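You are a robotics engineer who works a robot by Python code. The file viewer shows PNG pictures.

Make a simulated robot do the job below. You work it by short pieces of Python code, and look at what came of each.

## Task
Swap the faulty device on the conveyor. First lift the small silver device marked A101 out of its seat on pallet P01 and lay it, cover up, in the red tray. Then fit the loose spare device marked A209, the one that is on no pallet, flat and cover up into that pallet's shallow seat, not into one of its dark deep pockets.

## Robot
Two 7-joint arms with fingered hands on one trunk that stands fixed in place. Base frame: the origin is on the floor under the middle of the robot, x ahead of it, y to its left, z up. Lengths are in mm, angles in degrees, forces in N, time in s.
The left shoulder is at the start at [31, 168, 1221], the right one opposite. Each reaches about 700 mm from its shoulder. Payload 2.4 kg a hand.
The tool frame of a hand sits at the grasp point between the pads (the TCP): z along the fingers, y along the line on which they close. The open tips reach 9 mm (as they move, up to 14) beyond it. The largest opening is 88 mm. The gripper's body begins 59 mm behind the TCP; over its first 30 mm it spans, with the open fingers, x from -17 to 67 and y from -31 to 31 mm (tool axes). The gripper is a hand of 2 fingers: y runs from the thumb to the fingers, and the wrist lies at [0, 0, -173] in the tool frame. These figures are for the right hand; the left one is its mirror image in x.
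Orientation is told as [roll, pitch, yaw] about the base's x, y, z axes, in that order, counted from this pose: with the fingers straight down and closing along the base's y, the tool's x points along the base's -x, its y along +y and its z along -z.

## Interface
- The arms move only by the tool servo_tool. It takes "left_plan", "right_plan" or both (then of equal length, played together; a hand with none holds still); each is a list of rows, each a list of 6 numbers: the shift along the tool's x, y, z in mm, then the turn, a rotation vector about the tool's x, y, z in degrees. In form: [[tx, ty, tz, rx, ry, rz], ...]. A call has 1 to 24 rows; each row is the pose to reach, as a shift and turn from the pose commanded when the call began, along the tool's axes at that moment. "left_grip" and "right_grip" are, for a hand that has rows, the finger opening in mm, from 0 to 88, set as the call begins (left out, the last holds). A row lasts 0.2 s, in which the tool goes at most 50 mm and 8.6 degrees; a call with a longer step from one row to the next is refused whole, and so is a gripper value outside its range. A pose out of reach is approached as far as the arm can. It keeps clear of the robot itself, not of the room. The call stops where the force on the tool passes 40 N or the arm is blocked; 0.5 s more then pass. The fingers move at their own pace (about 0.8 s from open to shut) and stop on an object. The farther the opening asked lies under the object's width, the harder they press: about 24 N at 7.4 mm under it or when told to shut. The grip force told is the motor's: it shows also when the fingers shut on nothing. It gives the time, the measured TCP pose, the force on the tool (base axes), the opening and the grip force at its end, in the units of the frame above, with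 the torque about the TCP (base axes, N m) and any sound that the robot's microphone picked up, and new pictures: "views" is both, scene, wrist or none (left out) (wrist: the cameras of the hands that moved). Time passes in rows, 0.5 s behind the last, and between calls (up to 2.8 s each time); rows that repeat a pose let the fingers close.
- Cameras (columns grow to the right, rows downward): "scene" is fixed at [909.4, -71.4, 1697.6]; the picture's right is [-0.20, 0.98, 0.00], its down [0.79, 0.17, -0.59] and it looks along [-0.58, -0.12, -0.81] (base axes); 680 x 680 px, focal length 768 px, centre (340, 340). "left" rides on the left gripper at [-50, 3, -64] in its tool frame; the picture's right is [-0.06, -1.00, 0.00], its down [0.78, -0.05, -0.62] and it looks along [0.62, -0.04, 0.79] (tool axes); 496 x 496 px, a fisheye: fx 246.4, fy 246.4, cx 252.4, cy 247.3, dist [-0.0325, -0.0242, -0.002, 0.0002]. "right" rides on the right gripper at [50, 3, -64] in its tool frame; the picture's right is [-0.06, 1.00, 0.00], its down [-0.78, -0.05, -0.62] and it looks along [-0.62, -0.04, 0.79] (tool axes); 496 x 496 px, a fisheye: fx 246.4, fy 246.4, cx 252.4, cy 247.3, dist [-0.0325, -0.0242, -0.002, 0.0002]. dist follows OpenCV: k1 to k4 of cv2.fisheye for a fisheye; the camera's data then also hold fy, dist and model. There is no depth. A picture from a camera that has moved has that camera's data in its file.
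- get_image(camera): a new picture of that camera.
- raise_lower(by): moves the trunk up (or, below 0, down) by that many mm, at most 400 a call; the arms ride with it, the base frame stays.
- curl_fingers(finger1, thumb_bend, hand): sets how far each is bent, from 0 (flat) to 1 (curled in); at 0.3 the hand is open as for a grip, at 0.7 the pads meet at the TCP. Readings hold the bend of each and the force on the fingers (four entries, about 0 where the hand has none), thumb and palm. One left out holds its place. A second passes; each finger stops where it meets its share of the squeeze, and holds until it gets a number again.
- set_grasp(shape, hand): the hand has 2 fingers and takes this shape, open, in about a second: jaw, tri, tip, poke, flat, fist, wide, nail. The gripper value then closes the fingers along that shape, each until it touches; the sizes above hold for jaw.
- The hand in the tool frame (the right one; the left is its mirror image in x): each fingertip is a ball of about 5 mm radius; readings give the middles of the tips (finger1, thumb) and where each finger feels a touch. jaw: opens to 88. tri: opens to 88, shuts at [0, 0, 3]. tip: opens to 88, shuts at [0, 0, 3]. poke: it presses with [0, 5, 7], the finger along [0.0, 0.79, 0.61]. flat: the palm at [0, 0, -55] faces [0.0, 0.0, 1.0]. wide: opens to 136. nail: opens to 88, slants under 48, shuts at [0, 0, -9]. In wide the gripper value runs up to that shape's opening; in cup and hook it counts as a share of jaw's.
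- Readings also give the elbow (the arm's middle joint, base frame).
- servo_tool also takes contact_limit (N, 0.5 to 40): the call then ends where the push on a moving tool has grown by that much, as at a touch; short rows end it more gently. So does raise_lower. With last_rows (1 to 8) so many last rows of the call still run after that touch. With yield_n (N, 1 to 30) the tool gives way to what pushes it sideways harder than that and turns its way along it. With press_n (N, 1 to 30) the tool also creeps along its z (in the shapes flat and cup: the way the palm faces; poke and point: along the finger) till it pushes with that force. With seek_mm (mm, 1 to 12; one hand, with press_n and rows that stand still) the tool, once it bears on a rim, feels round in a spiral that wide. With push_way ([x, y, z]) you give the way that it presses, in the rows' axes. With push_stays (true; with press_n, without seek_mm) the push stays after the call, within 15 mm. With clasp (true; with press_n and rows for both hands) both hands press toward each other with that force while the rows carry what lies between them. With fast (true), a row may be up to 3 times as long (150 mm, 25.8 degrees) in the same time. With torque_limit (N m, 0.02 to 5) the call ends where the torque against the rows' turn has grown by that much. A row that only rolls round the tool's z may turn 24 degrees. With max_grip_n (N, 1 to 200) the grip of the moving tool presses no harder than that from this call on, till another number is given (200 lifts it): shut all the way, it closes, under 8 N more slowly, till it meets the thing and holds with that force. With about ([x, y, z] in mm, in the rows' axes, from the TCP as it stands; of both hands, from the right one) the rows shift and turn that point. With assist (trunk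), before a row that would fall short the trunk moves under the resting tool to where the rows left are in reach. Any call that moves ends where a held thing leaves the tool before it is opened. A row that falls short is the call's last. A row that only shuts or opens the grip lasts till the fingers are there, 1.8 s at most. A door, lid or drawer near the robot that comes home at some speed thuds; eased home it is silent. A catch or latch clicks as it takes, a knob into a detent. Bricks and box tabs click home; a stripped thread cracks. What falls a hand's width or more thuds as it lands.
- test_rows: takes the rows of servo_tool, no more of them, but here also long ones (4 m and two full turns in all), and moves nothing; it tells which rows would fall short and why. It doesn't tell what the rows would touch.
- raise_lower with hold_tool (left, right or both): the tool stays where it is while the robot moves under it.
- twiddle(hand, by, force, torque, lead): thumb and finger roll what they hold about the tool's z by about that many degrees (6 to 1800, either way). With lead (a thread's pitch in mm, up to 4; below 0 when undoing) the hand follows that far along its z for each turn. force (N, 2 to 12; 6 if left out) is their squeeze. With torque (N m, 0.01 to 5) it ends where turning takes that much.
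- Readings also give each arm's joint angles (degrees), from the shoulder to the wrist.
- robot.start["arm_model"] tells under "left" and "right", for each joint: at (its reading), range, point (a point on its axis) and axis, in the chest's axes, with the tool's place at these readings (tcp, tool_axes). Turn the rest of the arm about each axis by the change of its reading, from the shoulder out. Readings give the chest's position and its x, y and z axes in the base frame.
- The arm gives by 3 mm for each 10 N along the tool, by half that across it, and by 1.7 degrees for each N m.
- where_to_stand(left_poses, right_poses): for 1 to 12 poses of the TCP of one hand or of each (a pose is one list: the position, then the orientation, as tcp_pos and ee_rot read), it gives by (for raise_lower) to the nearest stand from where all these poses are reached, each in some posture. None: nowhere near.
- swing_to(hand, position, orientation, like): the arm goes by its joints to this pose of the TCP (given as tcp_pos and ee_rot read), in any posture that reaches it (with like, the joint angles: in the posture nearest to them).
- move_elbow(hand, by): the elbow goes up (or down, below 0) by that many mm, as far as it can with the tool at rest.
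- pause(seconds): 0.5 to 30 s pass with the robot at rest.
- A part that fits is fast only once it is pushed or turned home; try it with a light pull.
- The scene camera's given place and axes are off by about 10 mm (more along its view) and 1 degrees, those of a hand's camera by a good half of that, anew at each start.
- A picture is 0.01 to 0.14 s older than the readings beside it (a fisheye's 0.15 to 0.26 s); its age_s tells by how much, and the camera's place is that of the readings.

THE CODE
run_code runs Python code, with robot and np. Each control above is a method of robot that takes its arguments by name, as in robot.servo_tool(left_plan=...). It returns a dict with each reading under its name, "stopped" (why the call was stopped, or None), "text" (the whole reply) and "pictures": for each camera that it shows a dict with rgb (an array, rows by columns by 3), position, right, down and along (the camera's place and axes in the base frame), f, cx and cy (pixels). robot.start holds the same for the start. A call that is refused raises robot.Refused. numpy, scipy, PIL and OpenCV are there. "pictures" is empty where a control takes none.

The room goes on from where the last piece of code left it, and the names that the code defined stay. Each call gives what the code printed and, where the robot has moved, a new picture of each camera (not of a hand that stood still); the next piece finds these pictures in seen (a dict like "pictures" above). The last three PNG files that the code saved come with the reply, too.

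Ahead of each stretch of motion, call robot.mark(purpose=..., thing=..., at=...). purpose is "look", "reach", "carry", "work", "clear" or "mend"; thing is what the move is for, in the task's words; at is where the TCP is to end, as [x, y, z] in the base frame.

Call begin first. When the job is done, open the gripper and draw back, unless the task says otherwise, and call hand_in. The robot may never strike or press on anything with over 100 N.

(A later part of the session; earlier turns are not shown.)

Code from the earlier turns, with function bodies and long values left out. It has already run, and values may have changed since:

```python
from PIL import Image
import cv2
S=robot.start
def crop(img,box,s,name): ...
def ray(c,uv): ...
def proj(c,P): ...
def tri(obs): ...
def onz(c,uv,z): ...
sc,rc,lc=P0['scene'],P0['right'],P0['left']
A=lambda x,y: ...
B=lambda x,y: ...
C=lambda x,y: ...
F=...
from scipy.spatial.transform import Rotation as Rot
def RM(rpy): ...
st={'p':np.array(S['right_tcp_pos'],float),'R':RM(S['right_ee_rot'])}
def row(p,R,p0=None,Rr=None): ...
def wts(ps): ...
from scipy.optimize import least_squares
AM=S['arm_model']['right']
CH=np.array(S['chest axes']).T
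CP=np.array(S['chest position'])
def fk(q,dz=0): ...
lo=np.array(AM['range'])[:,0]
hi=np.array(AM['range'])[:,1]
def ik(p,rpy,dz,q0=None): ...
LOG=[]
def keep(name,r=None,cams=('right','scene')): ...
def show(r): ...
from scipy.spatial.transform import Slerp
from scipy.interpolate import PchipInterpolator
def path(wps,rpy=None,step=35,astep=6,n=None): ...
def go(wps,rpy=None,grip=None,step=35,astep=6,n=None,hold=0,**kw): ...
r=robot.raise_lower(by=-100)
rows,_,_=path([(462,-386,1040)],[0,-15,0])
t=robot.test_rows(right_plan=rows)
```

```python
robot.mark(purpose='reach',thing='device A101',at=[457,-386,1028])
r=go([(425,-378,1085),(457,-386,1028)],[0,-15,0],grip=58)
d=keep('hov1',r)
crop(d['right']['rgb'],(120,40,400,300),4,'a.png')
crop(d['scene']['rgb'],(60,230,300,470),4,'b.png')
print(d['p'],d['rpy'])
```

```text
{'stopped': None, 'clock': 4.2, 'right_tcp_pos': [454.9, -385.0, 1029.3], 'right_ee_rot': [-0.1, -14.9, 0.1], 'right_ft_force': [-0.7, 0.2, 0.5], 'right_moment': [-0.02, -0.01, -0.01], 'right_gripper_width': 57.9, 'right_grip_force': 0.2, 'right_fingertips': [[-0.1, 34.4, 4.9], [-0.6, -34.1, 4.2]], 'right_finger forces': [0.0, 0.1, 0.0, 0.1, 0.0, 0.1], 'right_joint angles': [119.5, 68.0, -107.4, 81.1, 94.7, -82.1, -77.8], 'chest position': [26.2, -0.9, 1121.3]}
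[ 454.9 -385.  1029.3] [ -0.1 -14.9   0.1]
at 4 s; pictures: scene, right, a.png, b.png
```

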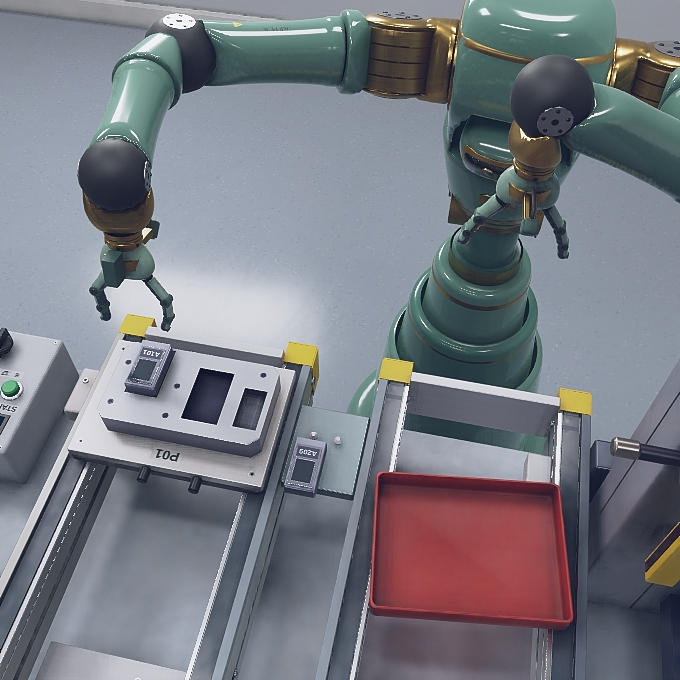

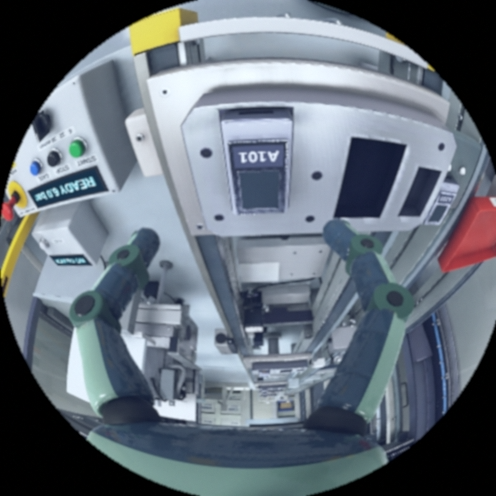

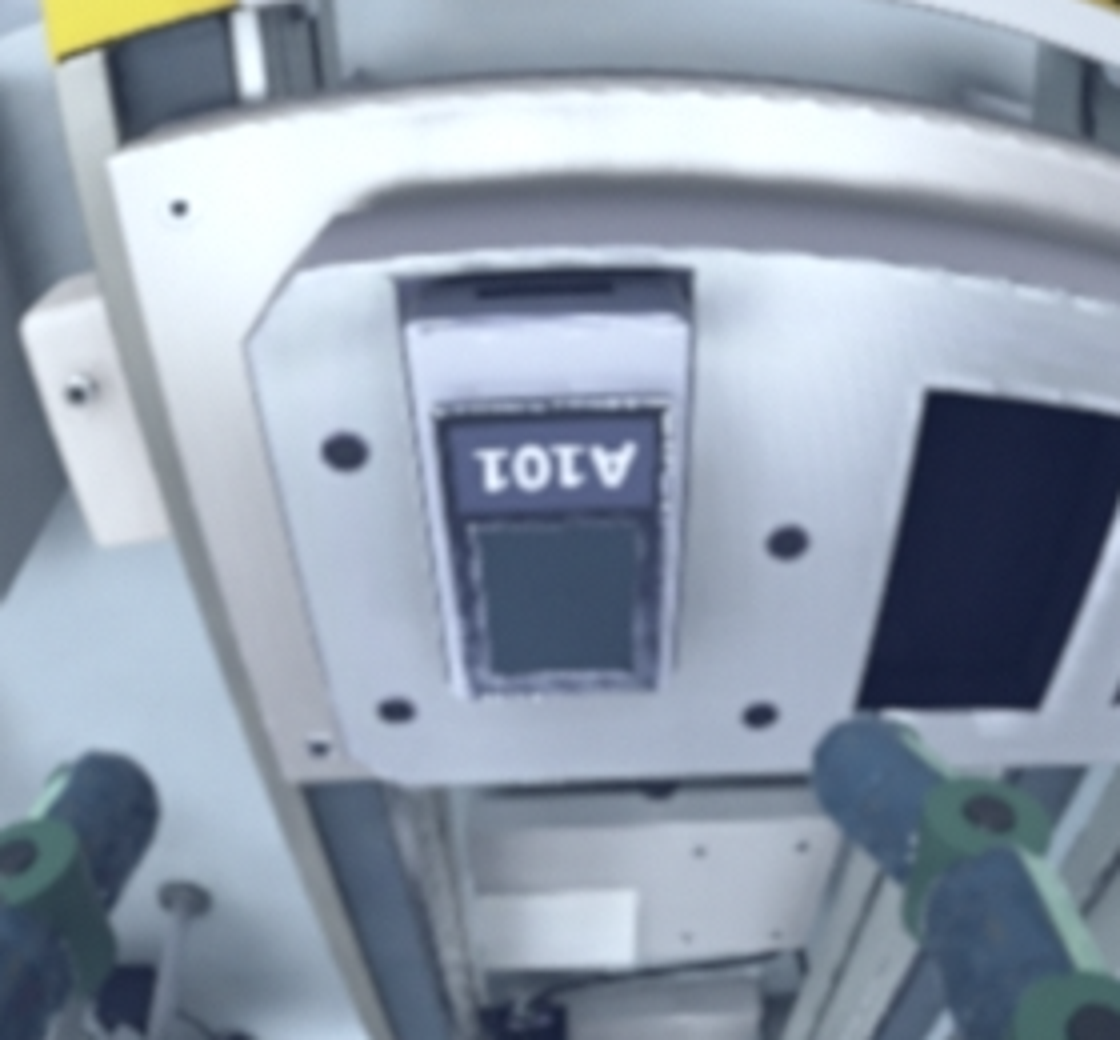

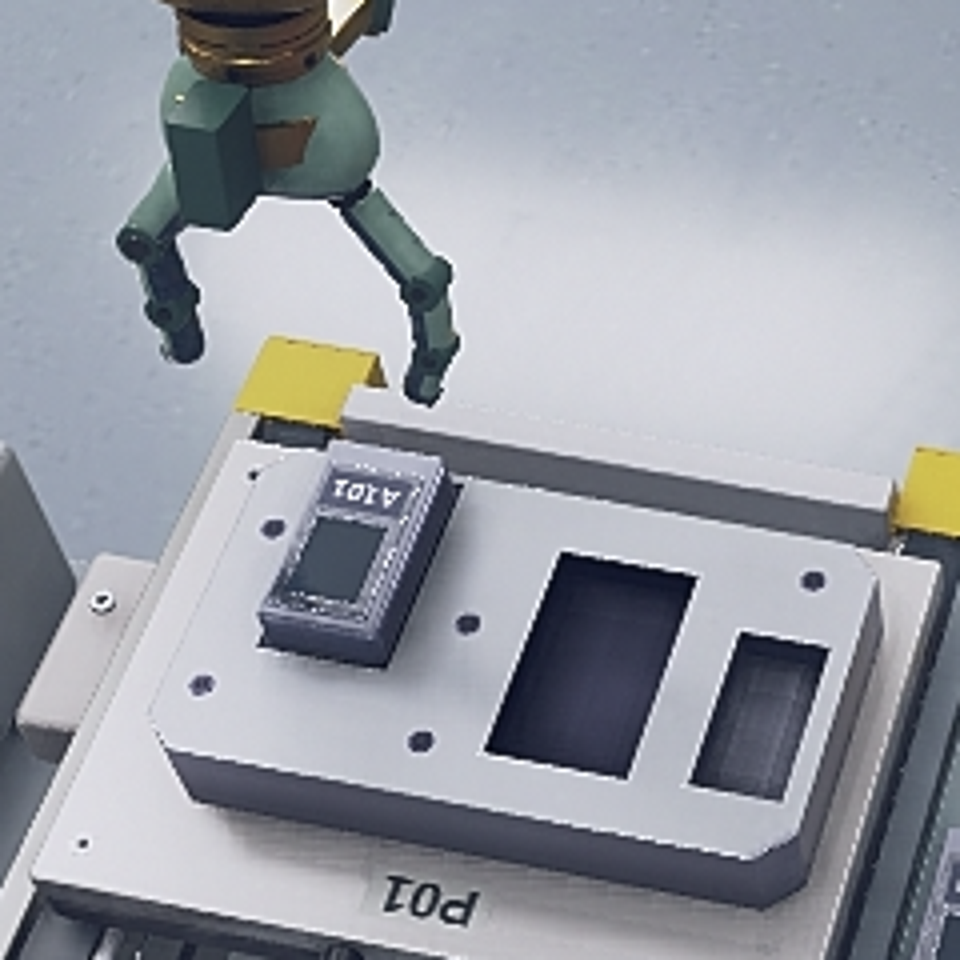

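```python
def blob(img,uv,rad,dark=True):
    g=img.astype(float).mean(2)
    if not dark: g=255-g
    uv=np.array(uv,float)
    for _ in range(4):
        yy,xx=np.mgrid[:g.shape[0],:g.shape[1]]
        rr=np.hypot(xx-uv[0],yy-uv[1]); m=rr<rad
        bg=np.median(g[(rr>=rad)&(rr<rad+2)]); lo_=g[m].min()
        w=np.clip(bg-g-0.25*(bg-lo_),0,None)*m
        uv=np.array([(w*xx).sum(),(w*yy).sum()])/w.sum()
    return uv
pts={k:tri(F[k][:2])[0] for k in ['h1','h2','h3','h4','h5']}
OBS=[]  # (logname, cam, pt, uv, sigma)
L={d['name']:d for d in LOG}
for k in pts:
    OBS.append(('start','scene',k,blob(sc['rgb'],F[k][0][1],5),.3))
    OBS.append(('start','right',k,blob(rc['rgb'],F[k][1][1],4),.3))
for k,uv in dict(h1=(207,231),h2=(212,266),h3=(261,242),h4=(262,266),h5=(334,212)).items():
    OBS.append(('low','right',k,blob(L['low']['right']['rgb'],uv,4.5),.3))
for k,uv in dict(h1=(206,153),h2=(219,217),h3=(316.5,175),h4=(309.5,218.5),h5=(442,146)).items():
    OBS.append(('hov1','right',k,blob(L['hov1']['right']['rgb'],uv,8 if k!='h5' else 6),.3))
for o in OBS: print(o[:3],o[3].round(1),proj(L[o[0]][o[1]],pts[o[2]]).round(1))
for k in pts: print(k,tri([(L[o[0]]['right'],o[3]) for o in OBS if o[2]==k and o[1]=='right']))
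def mark_img(img,marks,box,s,name):
    im=np.array(Image.fromarray(img).crop(box).resize(((box[2]-box[0])*s,(box[3]-box[1])*s),Image.BICUBIC))
    for m in marks:
        u,v=m[0],m[1]; rad=m[2] if len(m)>2 else 0.4
        cv2.circle(im,(int((u+.5-box[0])*s),int((v+.5-box[1])*s)),max(2,int(rad*s)),(255,0,0),1)
    Image.fromarray(im).save(name)
def tipsw(d): return [d['p']+RM(d['rpy'])@np.array(t) for t in d['tips']]
d=L['hov1']
mk=lambda c:[(*proj(c,t),c['f']*5/np.linalg.norm(t-c['position'])) for t in tipsw(d)]
mark_img(d['right']['rgb'],mk(d['right']),(100,190,400,290),4,'a.png')
mark_img(d['scene']['rgb'],mk(d['scene']),(80,280,190,345),10,'b.png')
d=L['low']
mark_img(d['right']['rgb'],mk(d['right']),(80,190,420,290),4,'c.png')
```

```text
('start', 'scene', 'h1') [128.  361.6] [129.5 361.7]
('start', 'right', 'h1') [215.4 195.2] [214.  195.5]
('start', 'scene', 'h2') [110.  400.8] [111.6 401. ]
('start', 'right', 'h2') [219.6 224.7] [218.5 225.1]
('start', 'scene', 'h3') [176.6 385.5] [177.9 385.2]
('start', 'right', 'h3') [259. 204.] [257.9 204.2]
('start', 'scene', 'h4') [164.8 415. ] [166.2 414.7]
('start', 'right', 'h4') [260.  225.4] [259.1 225.6]
('start', 'scene', 'h5') [262.9 374.7] [263.6 374.3]
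('start', 'right', 'h5') [318.4 182.5] [317.7 182.7]
('low', 'right', 'h1') [204.9 230.9] [202.1 231.1]
('low', 'right', 'h2') [211.8 264.6] [209.5 264.9]
('low', 'right', 'h3') [260.7 241.6] [258.3 241.7]
('low', 'right', 'h4') [261.6 265.5] [259.7 265.8]
('low', 'right', 'h5') [337.  214.9] [335.5 215.2]
('hov1', 'right', 'h1') [205.8 152.7] [199.5 158.6]
('hov1', 'right', 'h2') [218.6 217.3] [214.6 222.9]
('hov1', 'right', 'h3') [316.4 175.3] [314.  180.4]
('hov1', 'right', 'h4') [309.5 218.5] [307.5 223.8]
('hov1', 'right', 'h5') [440.9 146.4] [443.6 150.4]
h1 (array([ 462.6, -413. ,  957. ]), [1.1, 1.3, 2.0])
h2 (array([ 522.7, -415.3,  950.2]), [0.9, 1.7, 1.3])
h3 (array([ 483.4, -347.2,  956.3]), [0.9, 1.4, 1.8])
h4 (array([ 525.4, -347.2,  953.8]), [0.9, 1.4, 1.8])
h5 (array([ 449.7, -254.7,  955.7]), [0.6, 1.4, 1.5])
at 4 s; pictures: a.png, b.png, c.png
```

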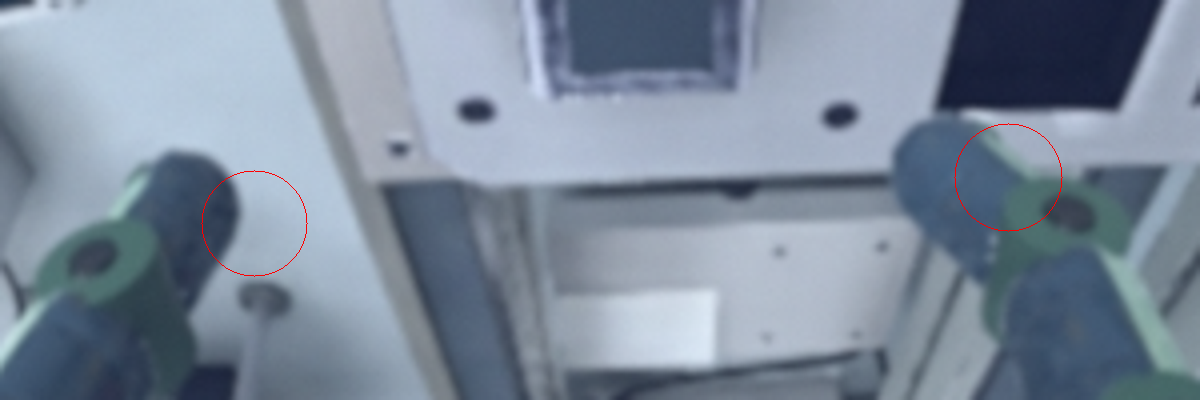

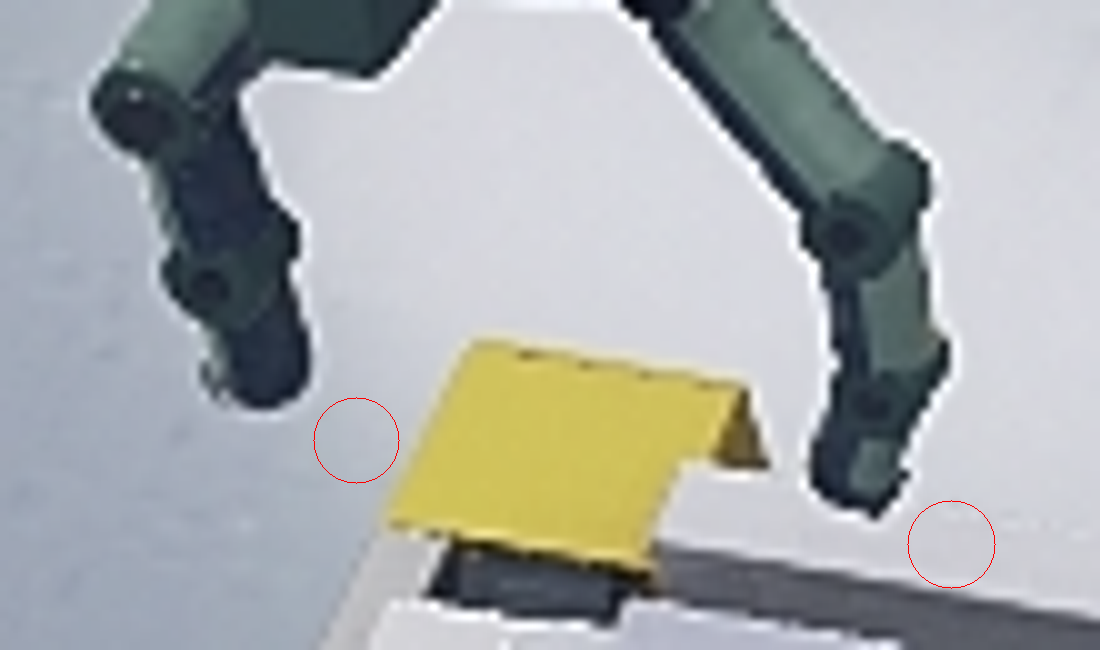

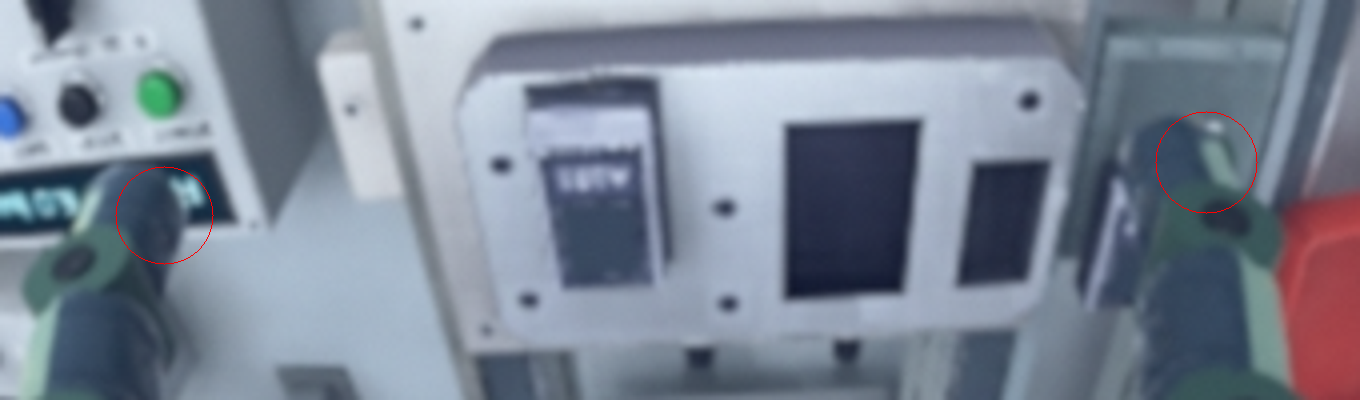

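```python
for d in LOG:
    R=RM(d['rpy']);c=d['right']
    print(d['name'],(R.T@(c['position']-d['p'])).round(1),(R.T@c['right']).round(4),(R.T@c['along']).round(4),d['tips'])
d=L['hov1']
a=Image.fromarray(d['right']['rgb']).crop((120,210,180,270)).resize((600,600),Image.BICUBIC)
b=Image.fromarray(d['right']['rgb']).crop((310,205,370,265)).resize((600,600),Image.BICUBIC)
d=L['start']
c_=Image.fromarray(d['right']['rgb']).crop((80,215,140,275)).resize((600,600),Image.BICUBIC)
e=Image.fromarray(d['right']['rgb']).crop((345,205,405,265)).resize((600,600),Image.BICUBIC)
im=Image.new('RGB',(1200,1200));im.paste(a,(0,0));im.paste(b,(600,0));im.paste(c_,(0,600));im.paste(e,(600,600));im.save('a.png')
crop(L['start']['scene']['rgb'],(95,70,235,135),8,'b.png')
crop(L['low']['scene']['rgb'],(115,150,255,215),8,'c.png')
```

```text
start [ 50.3   3.7 -64.4] [-0.0613  0.9981  0.0021] [-0.6155 -0.0396  0.7871] [[0.0, 48.6, 3.9], [0.0, -49.2, 2.8]]
low [ 48.5   3.7 -64.5] [-0.0621  0.9981  0.0013] [-0.617  -0.0394  0.786 ] [[0.0, 48.6, 3.9], [0.6, -50.3, 2.9]]
hov1 [ 49.7   1.8 -63.4] [-0.0618  0.9981  0.0012] [-0.6174 -0.0392  0.7857] [[-0.1, 34.4, 4.9], [-0.6, -34.1, 4.2]]
at 4 s; pictures: a.png, b.png, c.png
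```

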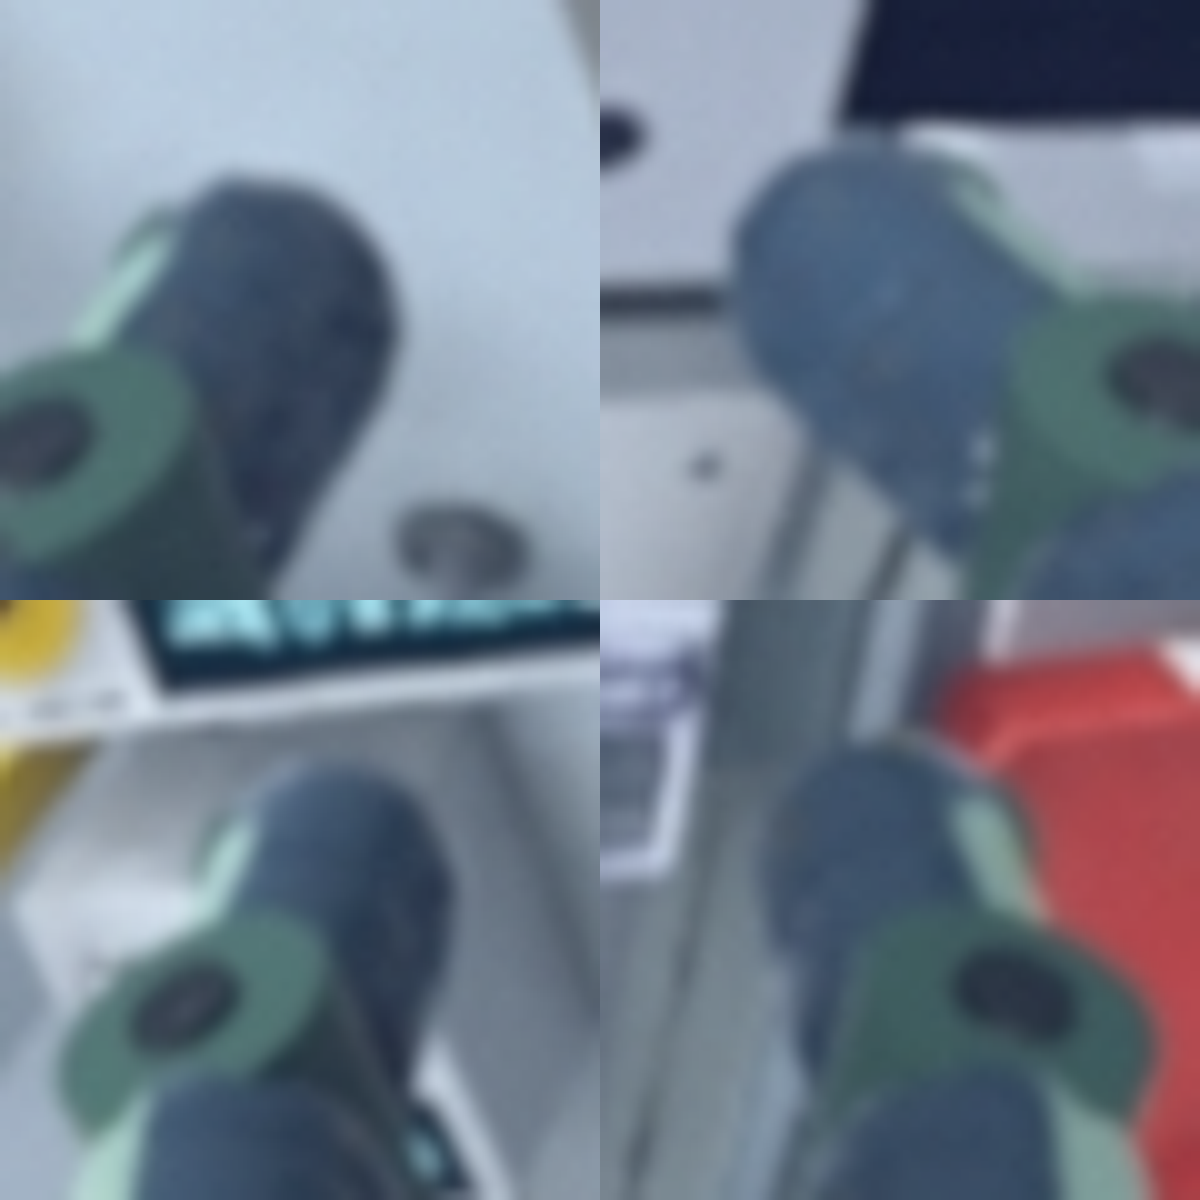

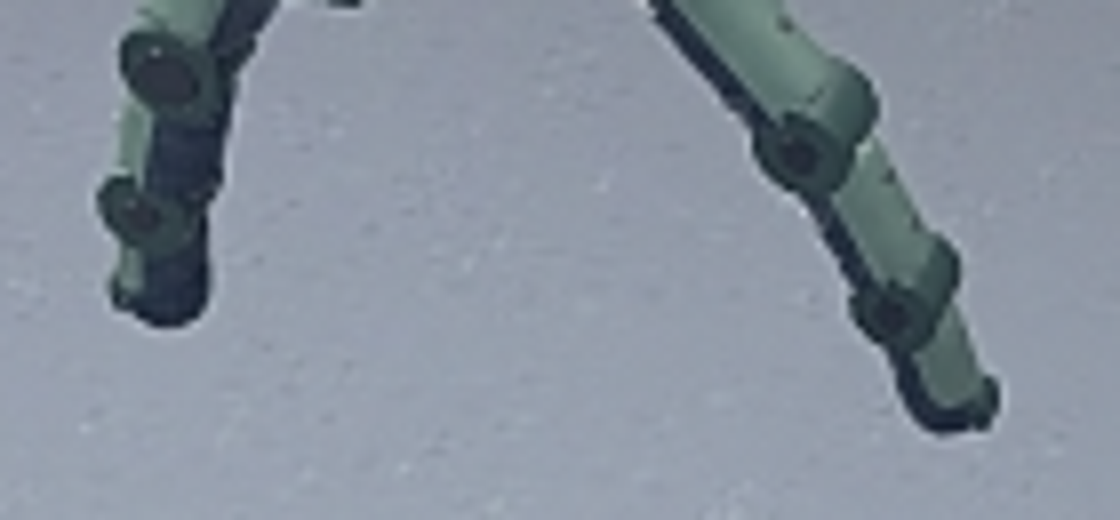

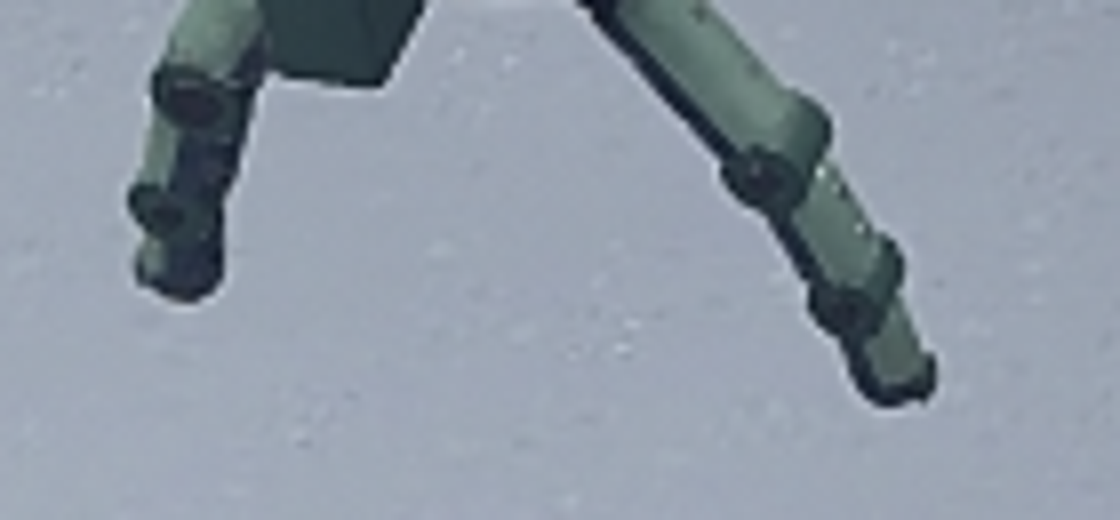

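```python
TIP=[('hov1','right',1,(146,241)),('hov1','right',0,(336,232)),('start','right',1,(113,243)),('start','right',0,(373,231)),
('start','scene',1,(115.5,105.5)),('start','scene',0,(212.3,118.5)),('low','scene',1,(137.4,182.3)),('low','scene',0,(225.8,195.5)),('hov1','scene',1,(106.1,316.1)),('hov1','scene',0,(164.8,326.3))]
CAMT=np.array([50,3,-64.]); 
def camR(c): return np.array([c['right'],c['down'],c['along']]).T
CR=np.mean([RM(d['rpy']).T@camR(d['right']) for d in LOG],axis=0); CR=Rot.from_matrix(CR).as_matrix()
def toolpose(d):
    c=d['right'];R=Rot.from_matrix(camR(c)@CR.T).as_matrix()
    pc=c['position']-R@CAMT
    return 0.7*pc+0.3*d['p'],R
def mkcam(c,pos,R):
    o={k:v for k,v in c.items() if k!='rgb'};o['position']=pos;o['right'],o['down'],o['along']=R.T;return o
def rv(x): return Rot.from_rotvec(np.radians(x)).as_matrix()
CAL={'m':np.zeros(6),'s':np.zeros(6),'dp':{}}
def pose(d,cal=None):
    cal=cal or CAL
    if 'tp' not in d: d['tp']=toolpose(d)
    p,R=d['tp'];e=cal['dp'].get(d['name'],np.zeros(6))
    return p+e[:3],rv(e[3:])@R
def cam(d,which,cal=None):
    cal=cal or CAL
    if which=='scene':
        return mkcam(sc,sc['position']+cal['s'][:3],rv(cal['s'][3:])@camR(sc))
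    p,R=pose(d,cal)
    return mkcam(d['right'],p+R@(CAMT+cal['m'][:3]),R@rv(cal['m'][3:])@CR)
def BA(verbose=True,plane=('h1','h2','h3','h4','h5')):
    global CAL
    L={d['name']:d for d in LOG}
    names=sorted({o[0] for o in OBS}|{t[0] for t in TIP}); keys=sorted({o[2] for o in OBS})
    for k in keys:
        if k not in pts: pts[k]=tri([(cam(L[o[0]],o[1]),o[3]) for o in OBS if o[2]==k])[0]
    def un(x):
        cal={'m':x[:6],'s':x[6:12],'dp':{n:x[12+6*i:18+6*i] for i,n in enumerate(names)}}
        P={k:x[12+6*len(names)+3*i:][:3] for i,k in enumerate(keys)}
        return cal,P
    def f(x,det=False):
        cal,P=un(x);res=[];cs={}
        for n in names:
            for w in('right','scene'): cs[n,w]=cam(L[n],w,cal)
        for n,w,k,uv,s in OBS:
            e=proj(cs[n,w],P[k])-uv;res+=list(e/s)
            if det and np.abs(e).max()>2*s: print(n,w,k,e.round(1))
        for n,w,i,uv in TIP:
            p,R=pose(L[n],cal);t=np.array(L[n]['tips'][i])*[0,1,1]
            e=proj(cs[n,w],p+R@t)-uv;res+=list(e/(1.8 if w=='right' else .8))
            if det: print('tip',n,w,i,e.round(1))
        res+=list(x[:3]/4)+list(x[3:6]/.5)+list(x[6:9]/10)+list(x[9:12]/1)
        for n in names: res+=list(cal['dp'][n][:3]/.5)+list(cal['dp'][n][3:]/.1)
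        zs=np.array([P[k][2] for k in plane]);res+=list((zs-zs.mean())/.15)
        return np.array(res)
    x0=np.r_[CAL['m'],CAL['s'],np.zeros(6*len(names)),np.concatenate([pts[k] for k in keys])]
    s=least_squares(f,x0);CAL,P=un(s.x);pts.update(P)
    if verbose:
        f(s.x,True);sd=np.sqrt(np.diag(np.linalg.inv(s.jac.T@s.jac)))
        print('cost',s.cost,'m',CAL['m'].round(2),sd[:6].round(2),'s',CAL['s'].round(2))
        for n in names: print(n,CAL['dp'][n].round(2),pose(L[n])[0].round(1))
        for i,k in enumerate(keys): print(k,P[k].round(1),sd[12+6*len(names)+3*i:][:3].round(1))
BA()
```

```text
tip hov1 right 1 [-0.4 -0.3]
tip hov1 right 0 [ 1.3 -1.6]
tip start right 1 [-1.  2.]
tip start right 0 [ 0.7 -0. ]
tip start scene 1 [-0.1 -0.5]
tip start scene 0 [0.4 0.3]
tip low scene 1 [-0.5 -0.1]
tip low scene 0 [0.1 0.4]
tip hov1 scene 1 [-0.3  0.2]
tip hov1 scene 0 [0.1 0.5]
cost 7.597019969026957 m [-3.07  4.49  0.78 -0.12  0.4  -0.33] [0.46 0.48 0.51 0.17 0.19 0.22] s [ 7.300e+00  1.107e+01 -3.200e+00 -1.000e-02  6.000e-02 -1.000e-01]
hov1 [ 0.39 -0.15  0.12 -0.02 -0.03  0.  ] [ 455.7 -386.  1029.1]
low [-0.51 -0.1  -0.21 -0.02  0.07 -0.03] [ 351.9 -348.9 1134.8]
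start [ 0.1   0.22  0.1   0.07 -0.02  0.03] [ 351.8 -349.8 1233.2]
h1 [ 465.5 -407.8  953. ] [0.7 0.7 0.9]
h2 [ 520.4 -408.1  952.9] [0.9 0.7 0.9]
h3 [ 485.7 -341.1  953. ] [0.8 0.6 0.9]
h4 [ 525.7 -341.2  953. ] [0.9 0.7 0.9]
h5 [ 451.1 -248.   953. ] [0.9 0.8 0.9]
at 4 s; pictures: none, as the robot has not moved
```

```python
def projN(c,P):
    q=P-c['position'];x,y,z=q@c['right'],q@c['down'],q@c['along']
    if c.get('model')=='fisheye':
        r=np.hypot(x,y);th=np.arctan2(r,z);k=c['dist'];td=th*(1+k[0]*th**2+k[1]*th**4+k[2]*th**6+k[3]*th**8)
        return c['cx']+c['f']*td*x/r,c['cy']+c['fy']*td*y/r
    return c['cx']+c['f']*x/z,c['cy']+c['f']*y/z
def ortho(d,w,z,cx,cy,hx=45,hy=30,s=10,grid=True):
    c=cam(d,w);X,Y=np.meshgrid(cx-hx+(np.arange(2*hx*s)+.5)/s,cy-hy+(np.arange(2*hy*s)+.5)/s,indexing='ij')
    u,v=projN(c,np.stack([X,Y,np.full_like(X,z)],-1))
    im=cv2.remap(d[w]['rgb'],u.astype('f4'),v.astype('f4'),cv2.INTER_CUBIC)
    if grid:
        for x in range(int(np.ceil((cx-hx)/10))*10,int(cx+hx),10):
            yy=int((x-cx+hx)*s);cv2.line(im,(0,yy),(15,yy),(255,0,0),1);cv2.putText(im,str(x),(16,yy+4),0,.4,(255,0,0),1)
        for y in range(int(np.ceil((cy-hy)/10))*10,int(cy+hy),10):
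            xx=int((y-cy+hy)*s);cv2.line(im,(xx,0),(xx,15),(255,0,0),1);cv2.putText(im,str(y),(xx-15,28),0,.4,(255,0,0),1)
    return im
L={d['name']:d for d in LOG}
H=lambda x,y:(120+x/4-.5,40+y/4-.5)
D=lambda x,y:(110+x/12-.5,330+y/12-.5)
ch=cam(L['hov1'],'right');cs=cam(L['start'],'scene')
for nm,a,b in [('disp nl',H(482,530),D(355,352)),('disp nr',H(640,526),D(566,383)),('disp fr',H(630,668),D(466,606)),('disp fl',H(491,674),D(253,570)),('top nl',H(408,320),D(395,122)),('top nr',H(690,318),D(730,172)),('seat nr',H(696,267),D(797,252))]:
    print(nm,tri([(ch,a),(cs,b)]))
Image.fromarray(np.hstack([ortho(L['hov1'],'right',953,473,-379),ortho(L['start'],'scene',953,473,-379)])).save('a.png')
Image.fromarray(np.hstack([ortho(L['hov1'],'right',967,473,-379),ortho(L['start'],'scene',967,473,-379)])).save('b.png')
```

```text
disp nl (array([ 469.7, -388.1,  970.2]), [0.5, 0.5])
disp nr (array([ 469.5, -367. ,  971. ]), [0.2, 0.2])
disp fr (array([ 495.5, -367.8,  970.9]), [0.0, 0.0])
disp fl (array([ 495.7, -388.7,  970.8]), [0.2, 0.2])
top nl (array([ 440.1, -395.3,  965.8]), [1.1, 1.1])
top nr (array([ 440.4, -361.1,  967.8]), [0.4, 0.4])
seat nr (array([ 438.7, -357.9,  952.8]), [0.1, 0.1])
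at 4 s; pictures: a.png, b.png
```

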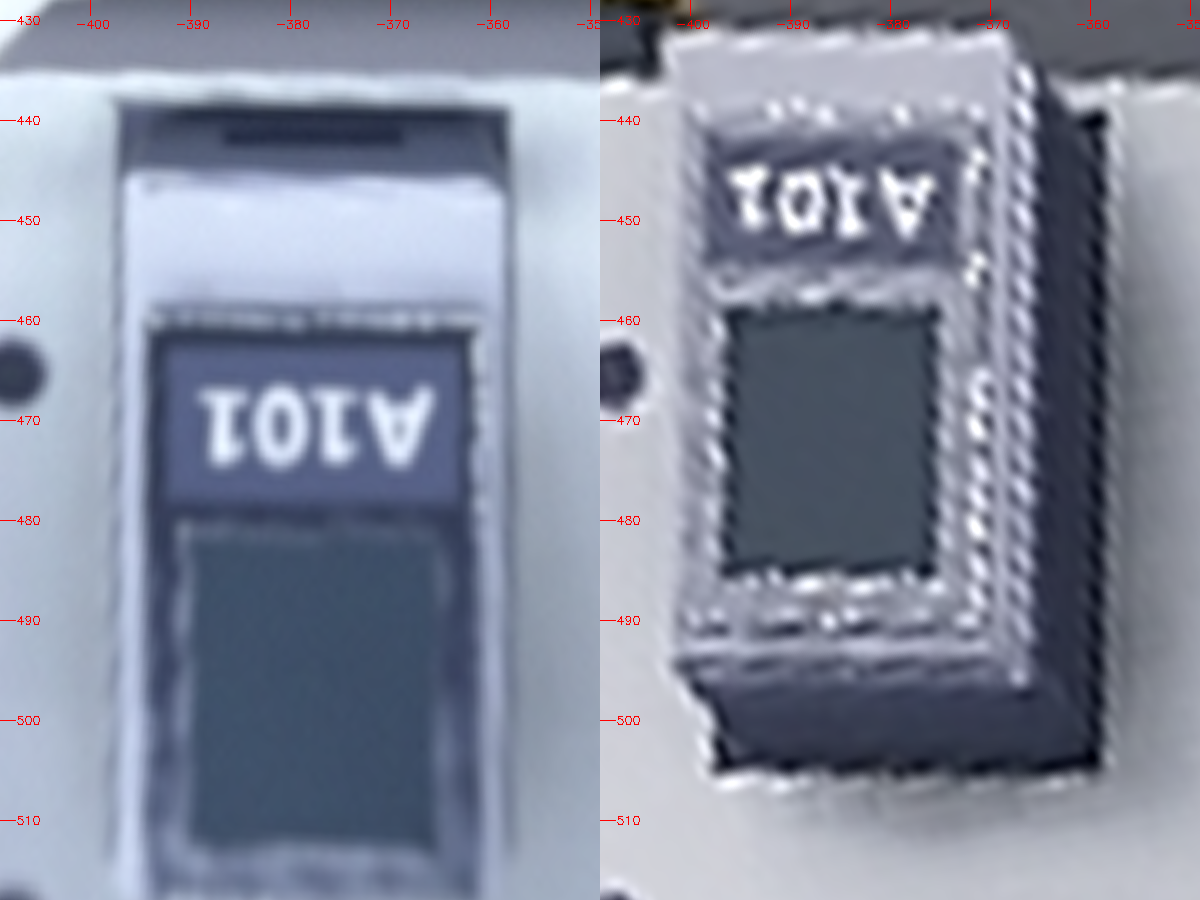

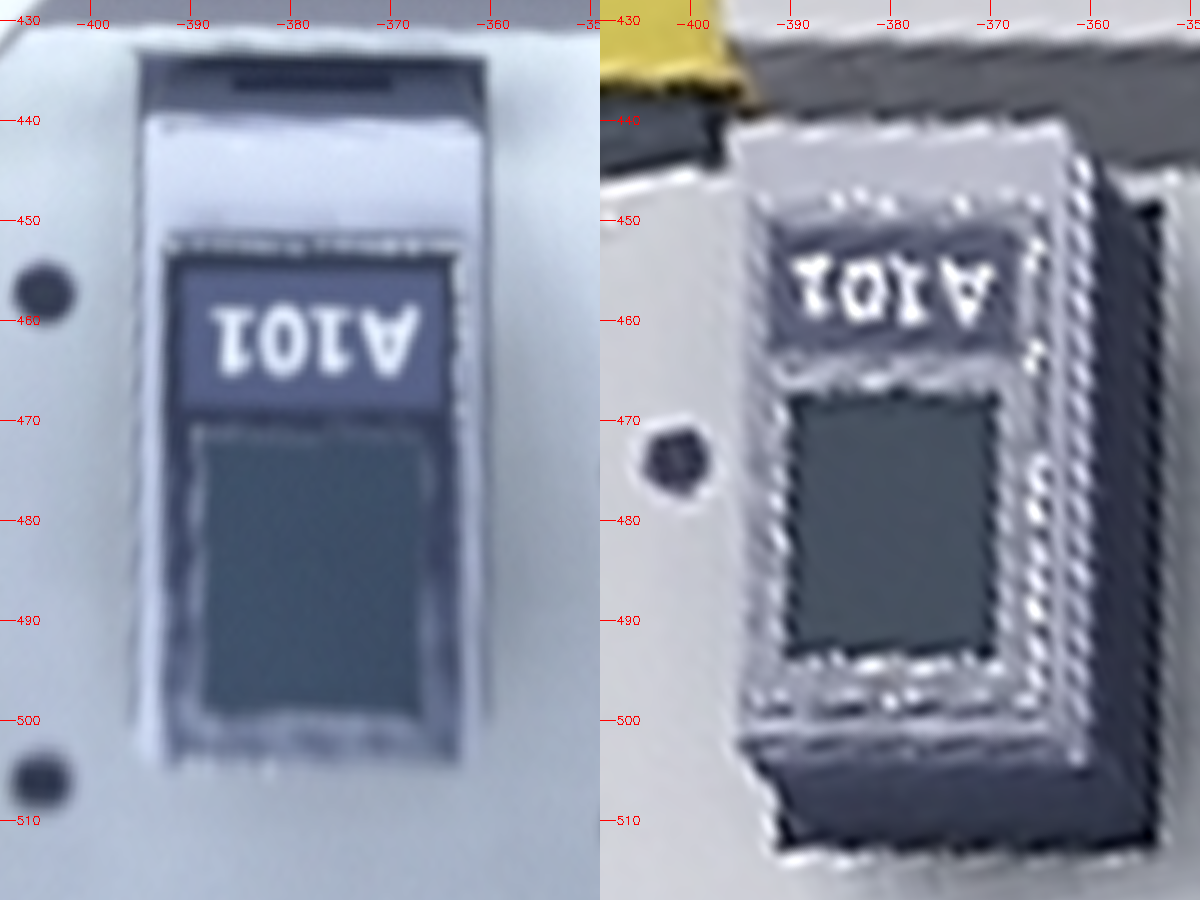

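```python
robot.mark(purpose='reach',thing='device A101',at=[470.8,-377.9,965.5])
r=go([(467,-378.5,992),(470.8,-377.9,965.5)],[0,-15,0],grip=50,step=14)
d=keep('pre1',r)
print(pose(d)[0],d['rpy'])
crop(d['right']['rgb'],(100,100,400,340),4,'a.png')
crop(d['scene']['rgb'],(90,300,210,420),8,'b.png')
```

```text
{'stopped': None, 'clock': 6.1, 'right_tcp_pos': [470.5, -378.2, 965.0], 'right_ee_rot': [-0.1, -14.9, 0.2], 'right_ft_force': [-0.4, -0.6, 0.9], 'right_moment': [-0.03, -0.01, -0.04], 'right_gripper_width': 48.9, 'right_grip_force': 0.1, 'right_fingertips': [[-0.3, 29.6, 3.1], [-0.1, -31.0, 2.4]], 'right_finger forces': [0.0, 0.0, 0.0, 0.0, 0.0, 0.0], 'right_joint angles': [109.8, 65.9, -108.3, 80.0, 93.1, -71.8, -76.5], 'chest position': [26.4, -0.9, 1121.3]}
[ 471.58314577 -377.22556591  964.99889151] [ -0.1 -14.9   0.2]
at 6 s; pictures: scene, right, a.png, b.png
```

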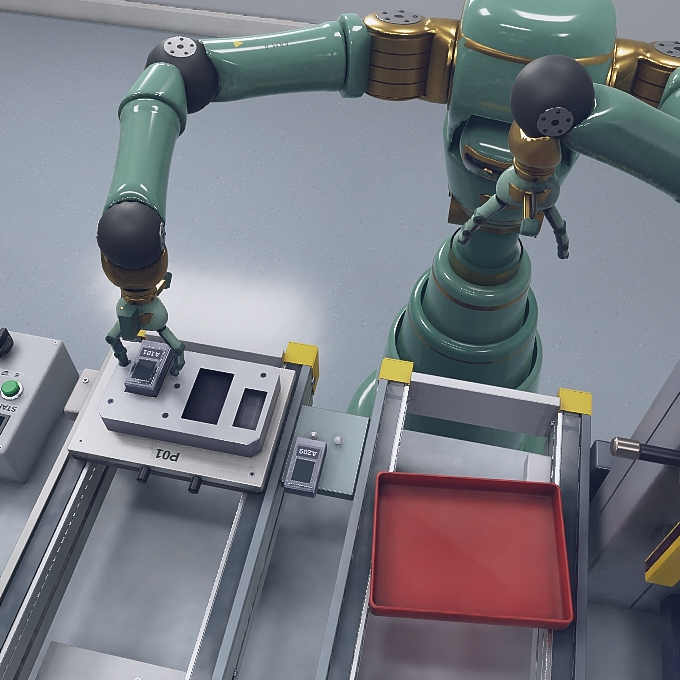

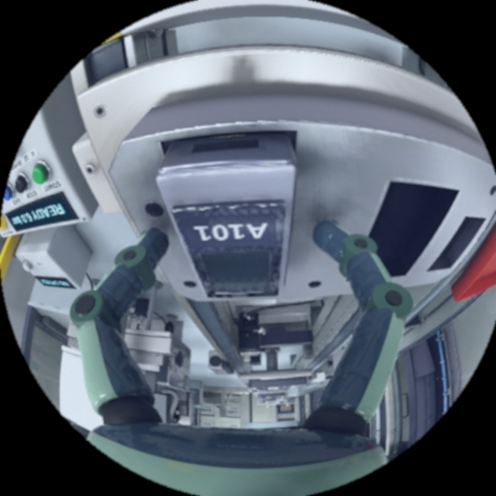

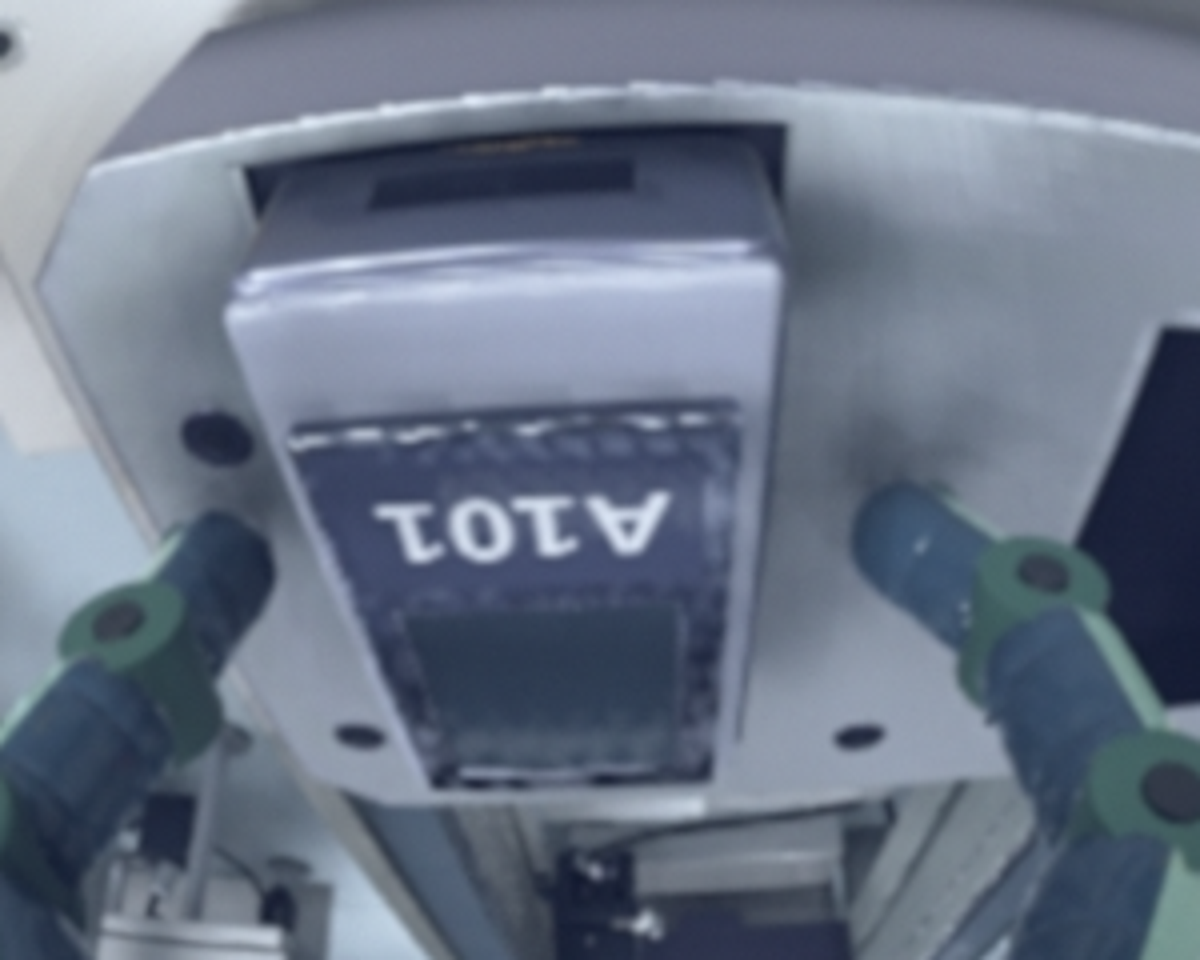

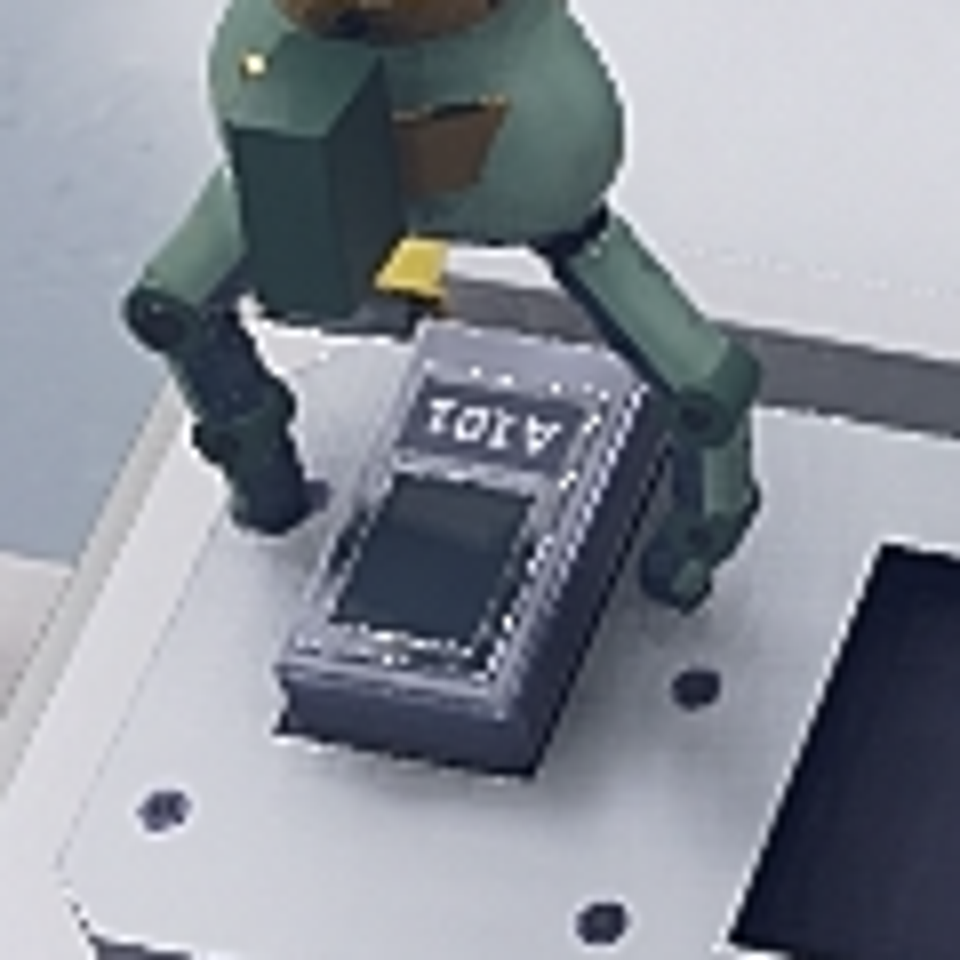

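```python
L={d['name']:d for d in LOG}
G=lambda x,y:(100+x/4-.5,100+y/4-.5)
im=L['pre1']['right']['rgb']
for k,uv,rad in [('h1',G(217,438),11),('h2',G(360,737),8),('h4',G(859,737),8)]:
    b=blob(im,uv,rad);print(k,uv,b,proj(cam(L['pre1'],'right'),pts[k]));OBS.append(('pre1','right',k,np.array(uv),.5))
OBS+= [('pre1','right','s_nr',np.array(G(789,123)),.7),('pre1','right','s_nl',np.array(G(242,166)),.7),
       ('hov1','right','s_nr',np.array(H(696,267)),.7),('hov1','right','s_nl',np.array(H(394,277)),.7),('start','scene','s_nr',np.array(D(797,252)),.7)]
TIP+=[('pre1','right',1,G(220,565)),('pre1','right',0,G(905,538)),('pre1','scene',1,(90+272/8-.5,300+500/8-.5)),('pre1','scene',0,(90+675/8-.5,300+572/8-.5))]
BA(plane=('h1','h2','h3','h4','h5','s_nr','s_nl'))
c1=cam(L['pre1'],'right');ch=cam(L['hov1'],'right');cs=cam(L['start'],'scene')
print('A of label',tri([(c1,G(668,493)),(ch,H(637,444))]))
print('cover nr',tri([(c1,G(740,402)),(ch,H(672,398))]))
print('top nr',tri([(c1,G(778,265)),(ch,H(688,322))]))
print('top nl',tri([(c1,G(228,315)),(ch,H(410,330))]))
for t in L['pre1']['tips']: p,R=pose(L['pre1']);print((p+R@np.array(t)).round(1))
```

```text
h1 (153.75, 209.0) [154.72049779 209.68704403] [152.63965134 210.2971498 ]
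h2 (189.5, 283.75) [189.62474315 283.61792072] [189.32033078 284.90190129]
h4 (314.25, 283.75) [314.2607539  283.77243214] [315.24101929 285.06748261]
tip hov1 right 1 [ 0.9 -0.7]
tip hov1 right 0 [ 1.1 -1.7]
tip start right 1 [0.3 1.6]
tip start right 0 [ 0.2 -0.2]
tip start scene 1 [-0.  -0.4]
tip start scene 0 [0.3 0.3]
tip low scene 1 [-0.3  0. ]
tip low scene 0 [0.1 0.4]
tip hov1 scene 1 [-0.2  0.5]
tip hov1 scene 0 [0.1 0.8]
tip pre1 right 1 [-1.8  2.1]
tip pre1 right 0 [-0.3 -0.4]
tip pre1 scene 1 [ 0.3 -0.8]
tip pre1 scene 0 [-0.1 -0.7]
cost 14.081143746316794 m [-2.76  4.32  0.07 -0.09  0.44 -0.38] [0.37 0.37 0.43 0.14 0.14 0.2 ] s [ 8.79 12.4  -3.92 -0.09  0.16 -0.08]
hov1 [ 0.65 -0.21 -0.24 -0.03 -0.03 -0.01] [ 455.9 -386.  1028.8]
low [-0.56 -0.13 -0.28 -0.01  0.08 -0.04] [ 351.8 -348.9 1134.7]
pre1 [-0.23  0.08  0.41 -0.   -0.01  0.01] [ 471.4 -377.1  965.4]
start [ 0.11  0.23  0.12  0.08 -0.03  0.02] [ 351.8 -349.8 1233.2]
h1 [ 465.4 -408.1  952.7] [0.5 0.5 0.6]
h2 [ 520.5 -408.5  952.8] [0.6 0.5 0.6]
h3 [ 485.7 -341.2  952.8] [0.6 0.5 0.6]
h4 [ 525.7 -341.4  952.7] [0.7 0.5 0.6]
h5 [ 450.9 -248.   952.7] [0.7 0.6 0.6]
s_nl [ 438.4 -397.3  952.7] [0.5 0.5 0.6]
s_nr [ 438.7 -358.4  952.7] [0.5 0.5 0.6]
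A of label (array([ 456. , -367.9,  971.4]), [0.2, 0.2])
cover nr (array([ 451.1, -363.2,  968.3]), [0.1, 0.1])
top nr (array([ 440. , -361.6,  969. ]), [0.1, 0.1])
top nl (array([ 439.6, -393.6,  969.9]), [0.5, 0.5])
[ 472.4 -347.5  962.4]
[ 472.2 -408.1  963.2]
at 6 s; pictures: none, as the robot has not moved
```

```python
r=robot.servo_tool(right_plan=[[0]*6],right_grip=20,max_grip_n=16);show(r)
d=keep('grip1',r)
crop(d['right']['rgb'],(100,100,400,340),4,'a.png')
```

```text
{'stopped': None, 'clock': 7.1, 'right_tcp_pos': [470.6, -378.6, 964.6], 'right_ee_rot': [-0.1, -14.8, 0.2], 'right_ft_force': [1.3, 0.0, -0.7], 'right_moment': [-0.04, 0.01, 0.01], 'right_gripper_width': 30.7, 'right_grip_force': 15.9, 'right_fingertips': [[-0.9, 21.3, 3.6], [0.4, -19.9, 3.1]], 'right_finger forces': [14.7, 0.0, 0.1, 0.0, 14.7, 0.0], 'right_joint angles': [109.8, 65.9, -108.3, 79.9, 93.1, -71.8, -76.6], 'chest position': [26.4, -0.9, 1121.3]}
right_touch [[0.7, 17.7, 2.7], [0.4, -17.9, 3.3]]
at 7 s; pictures: scene, right, a.png
```

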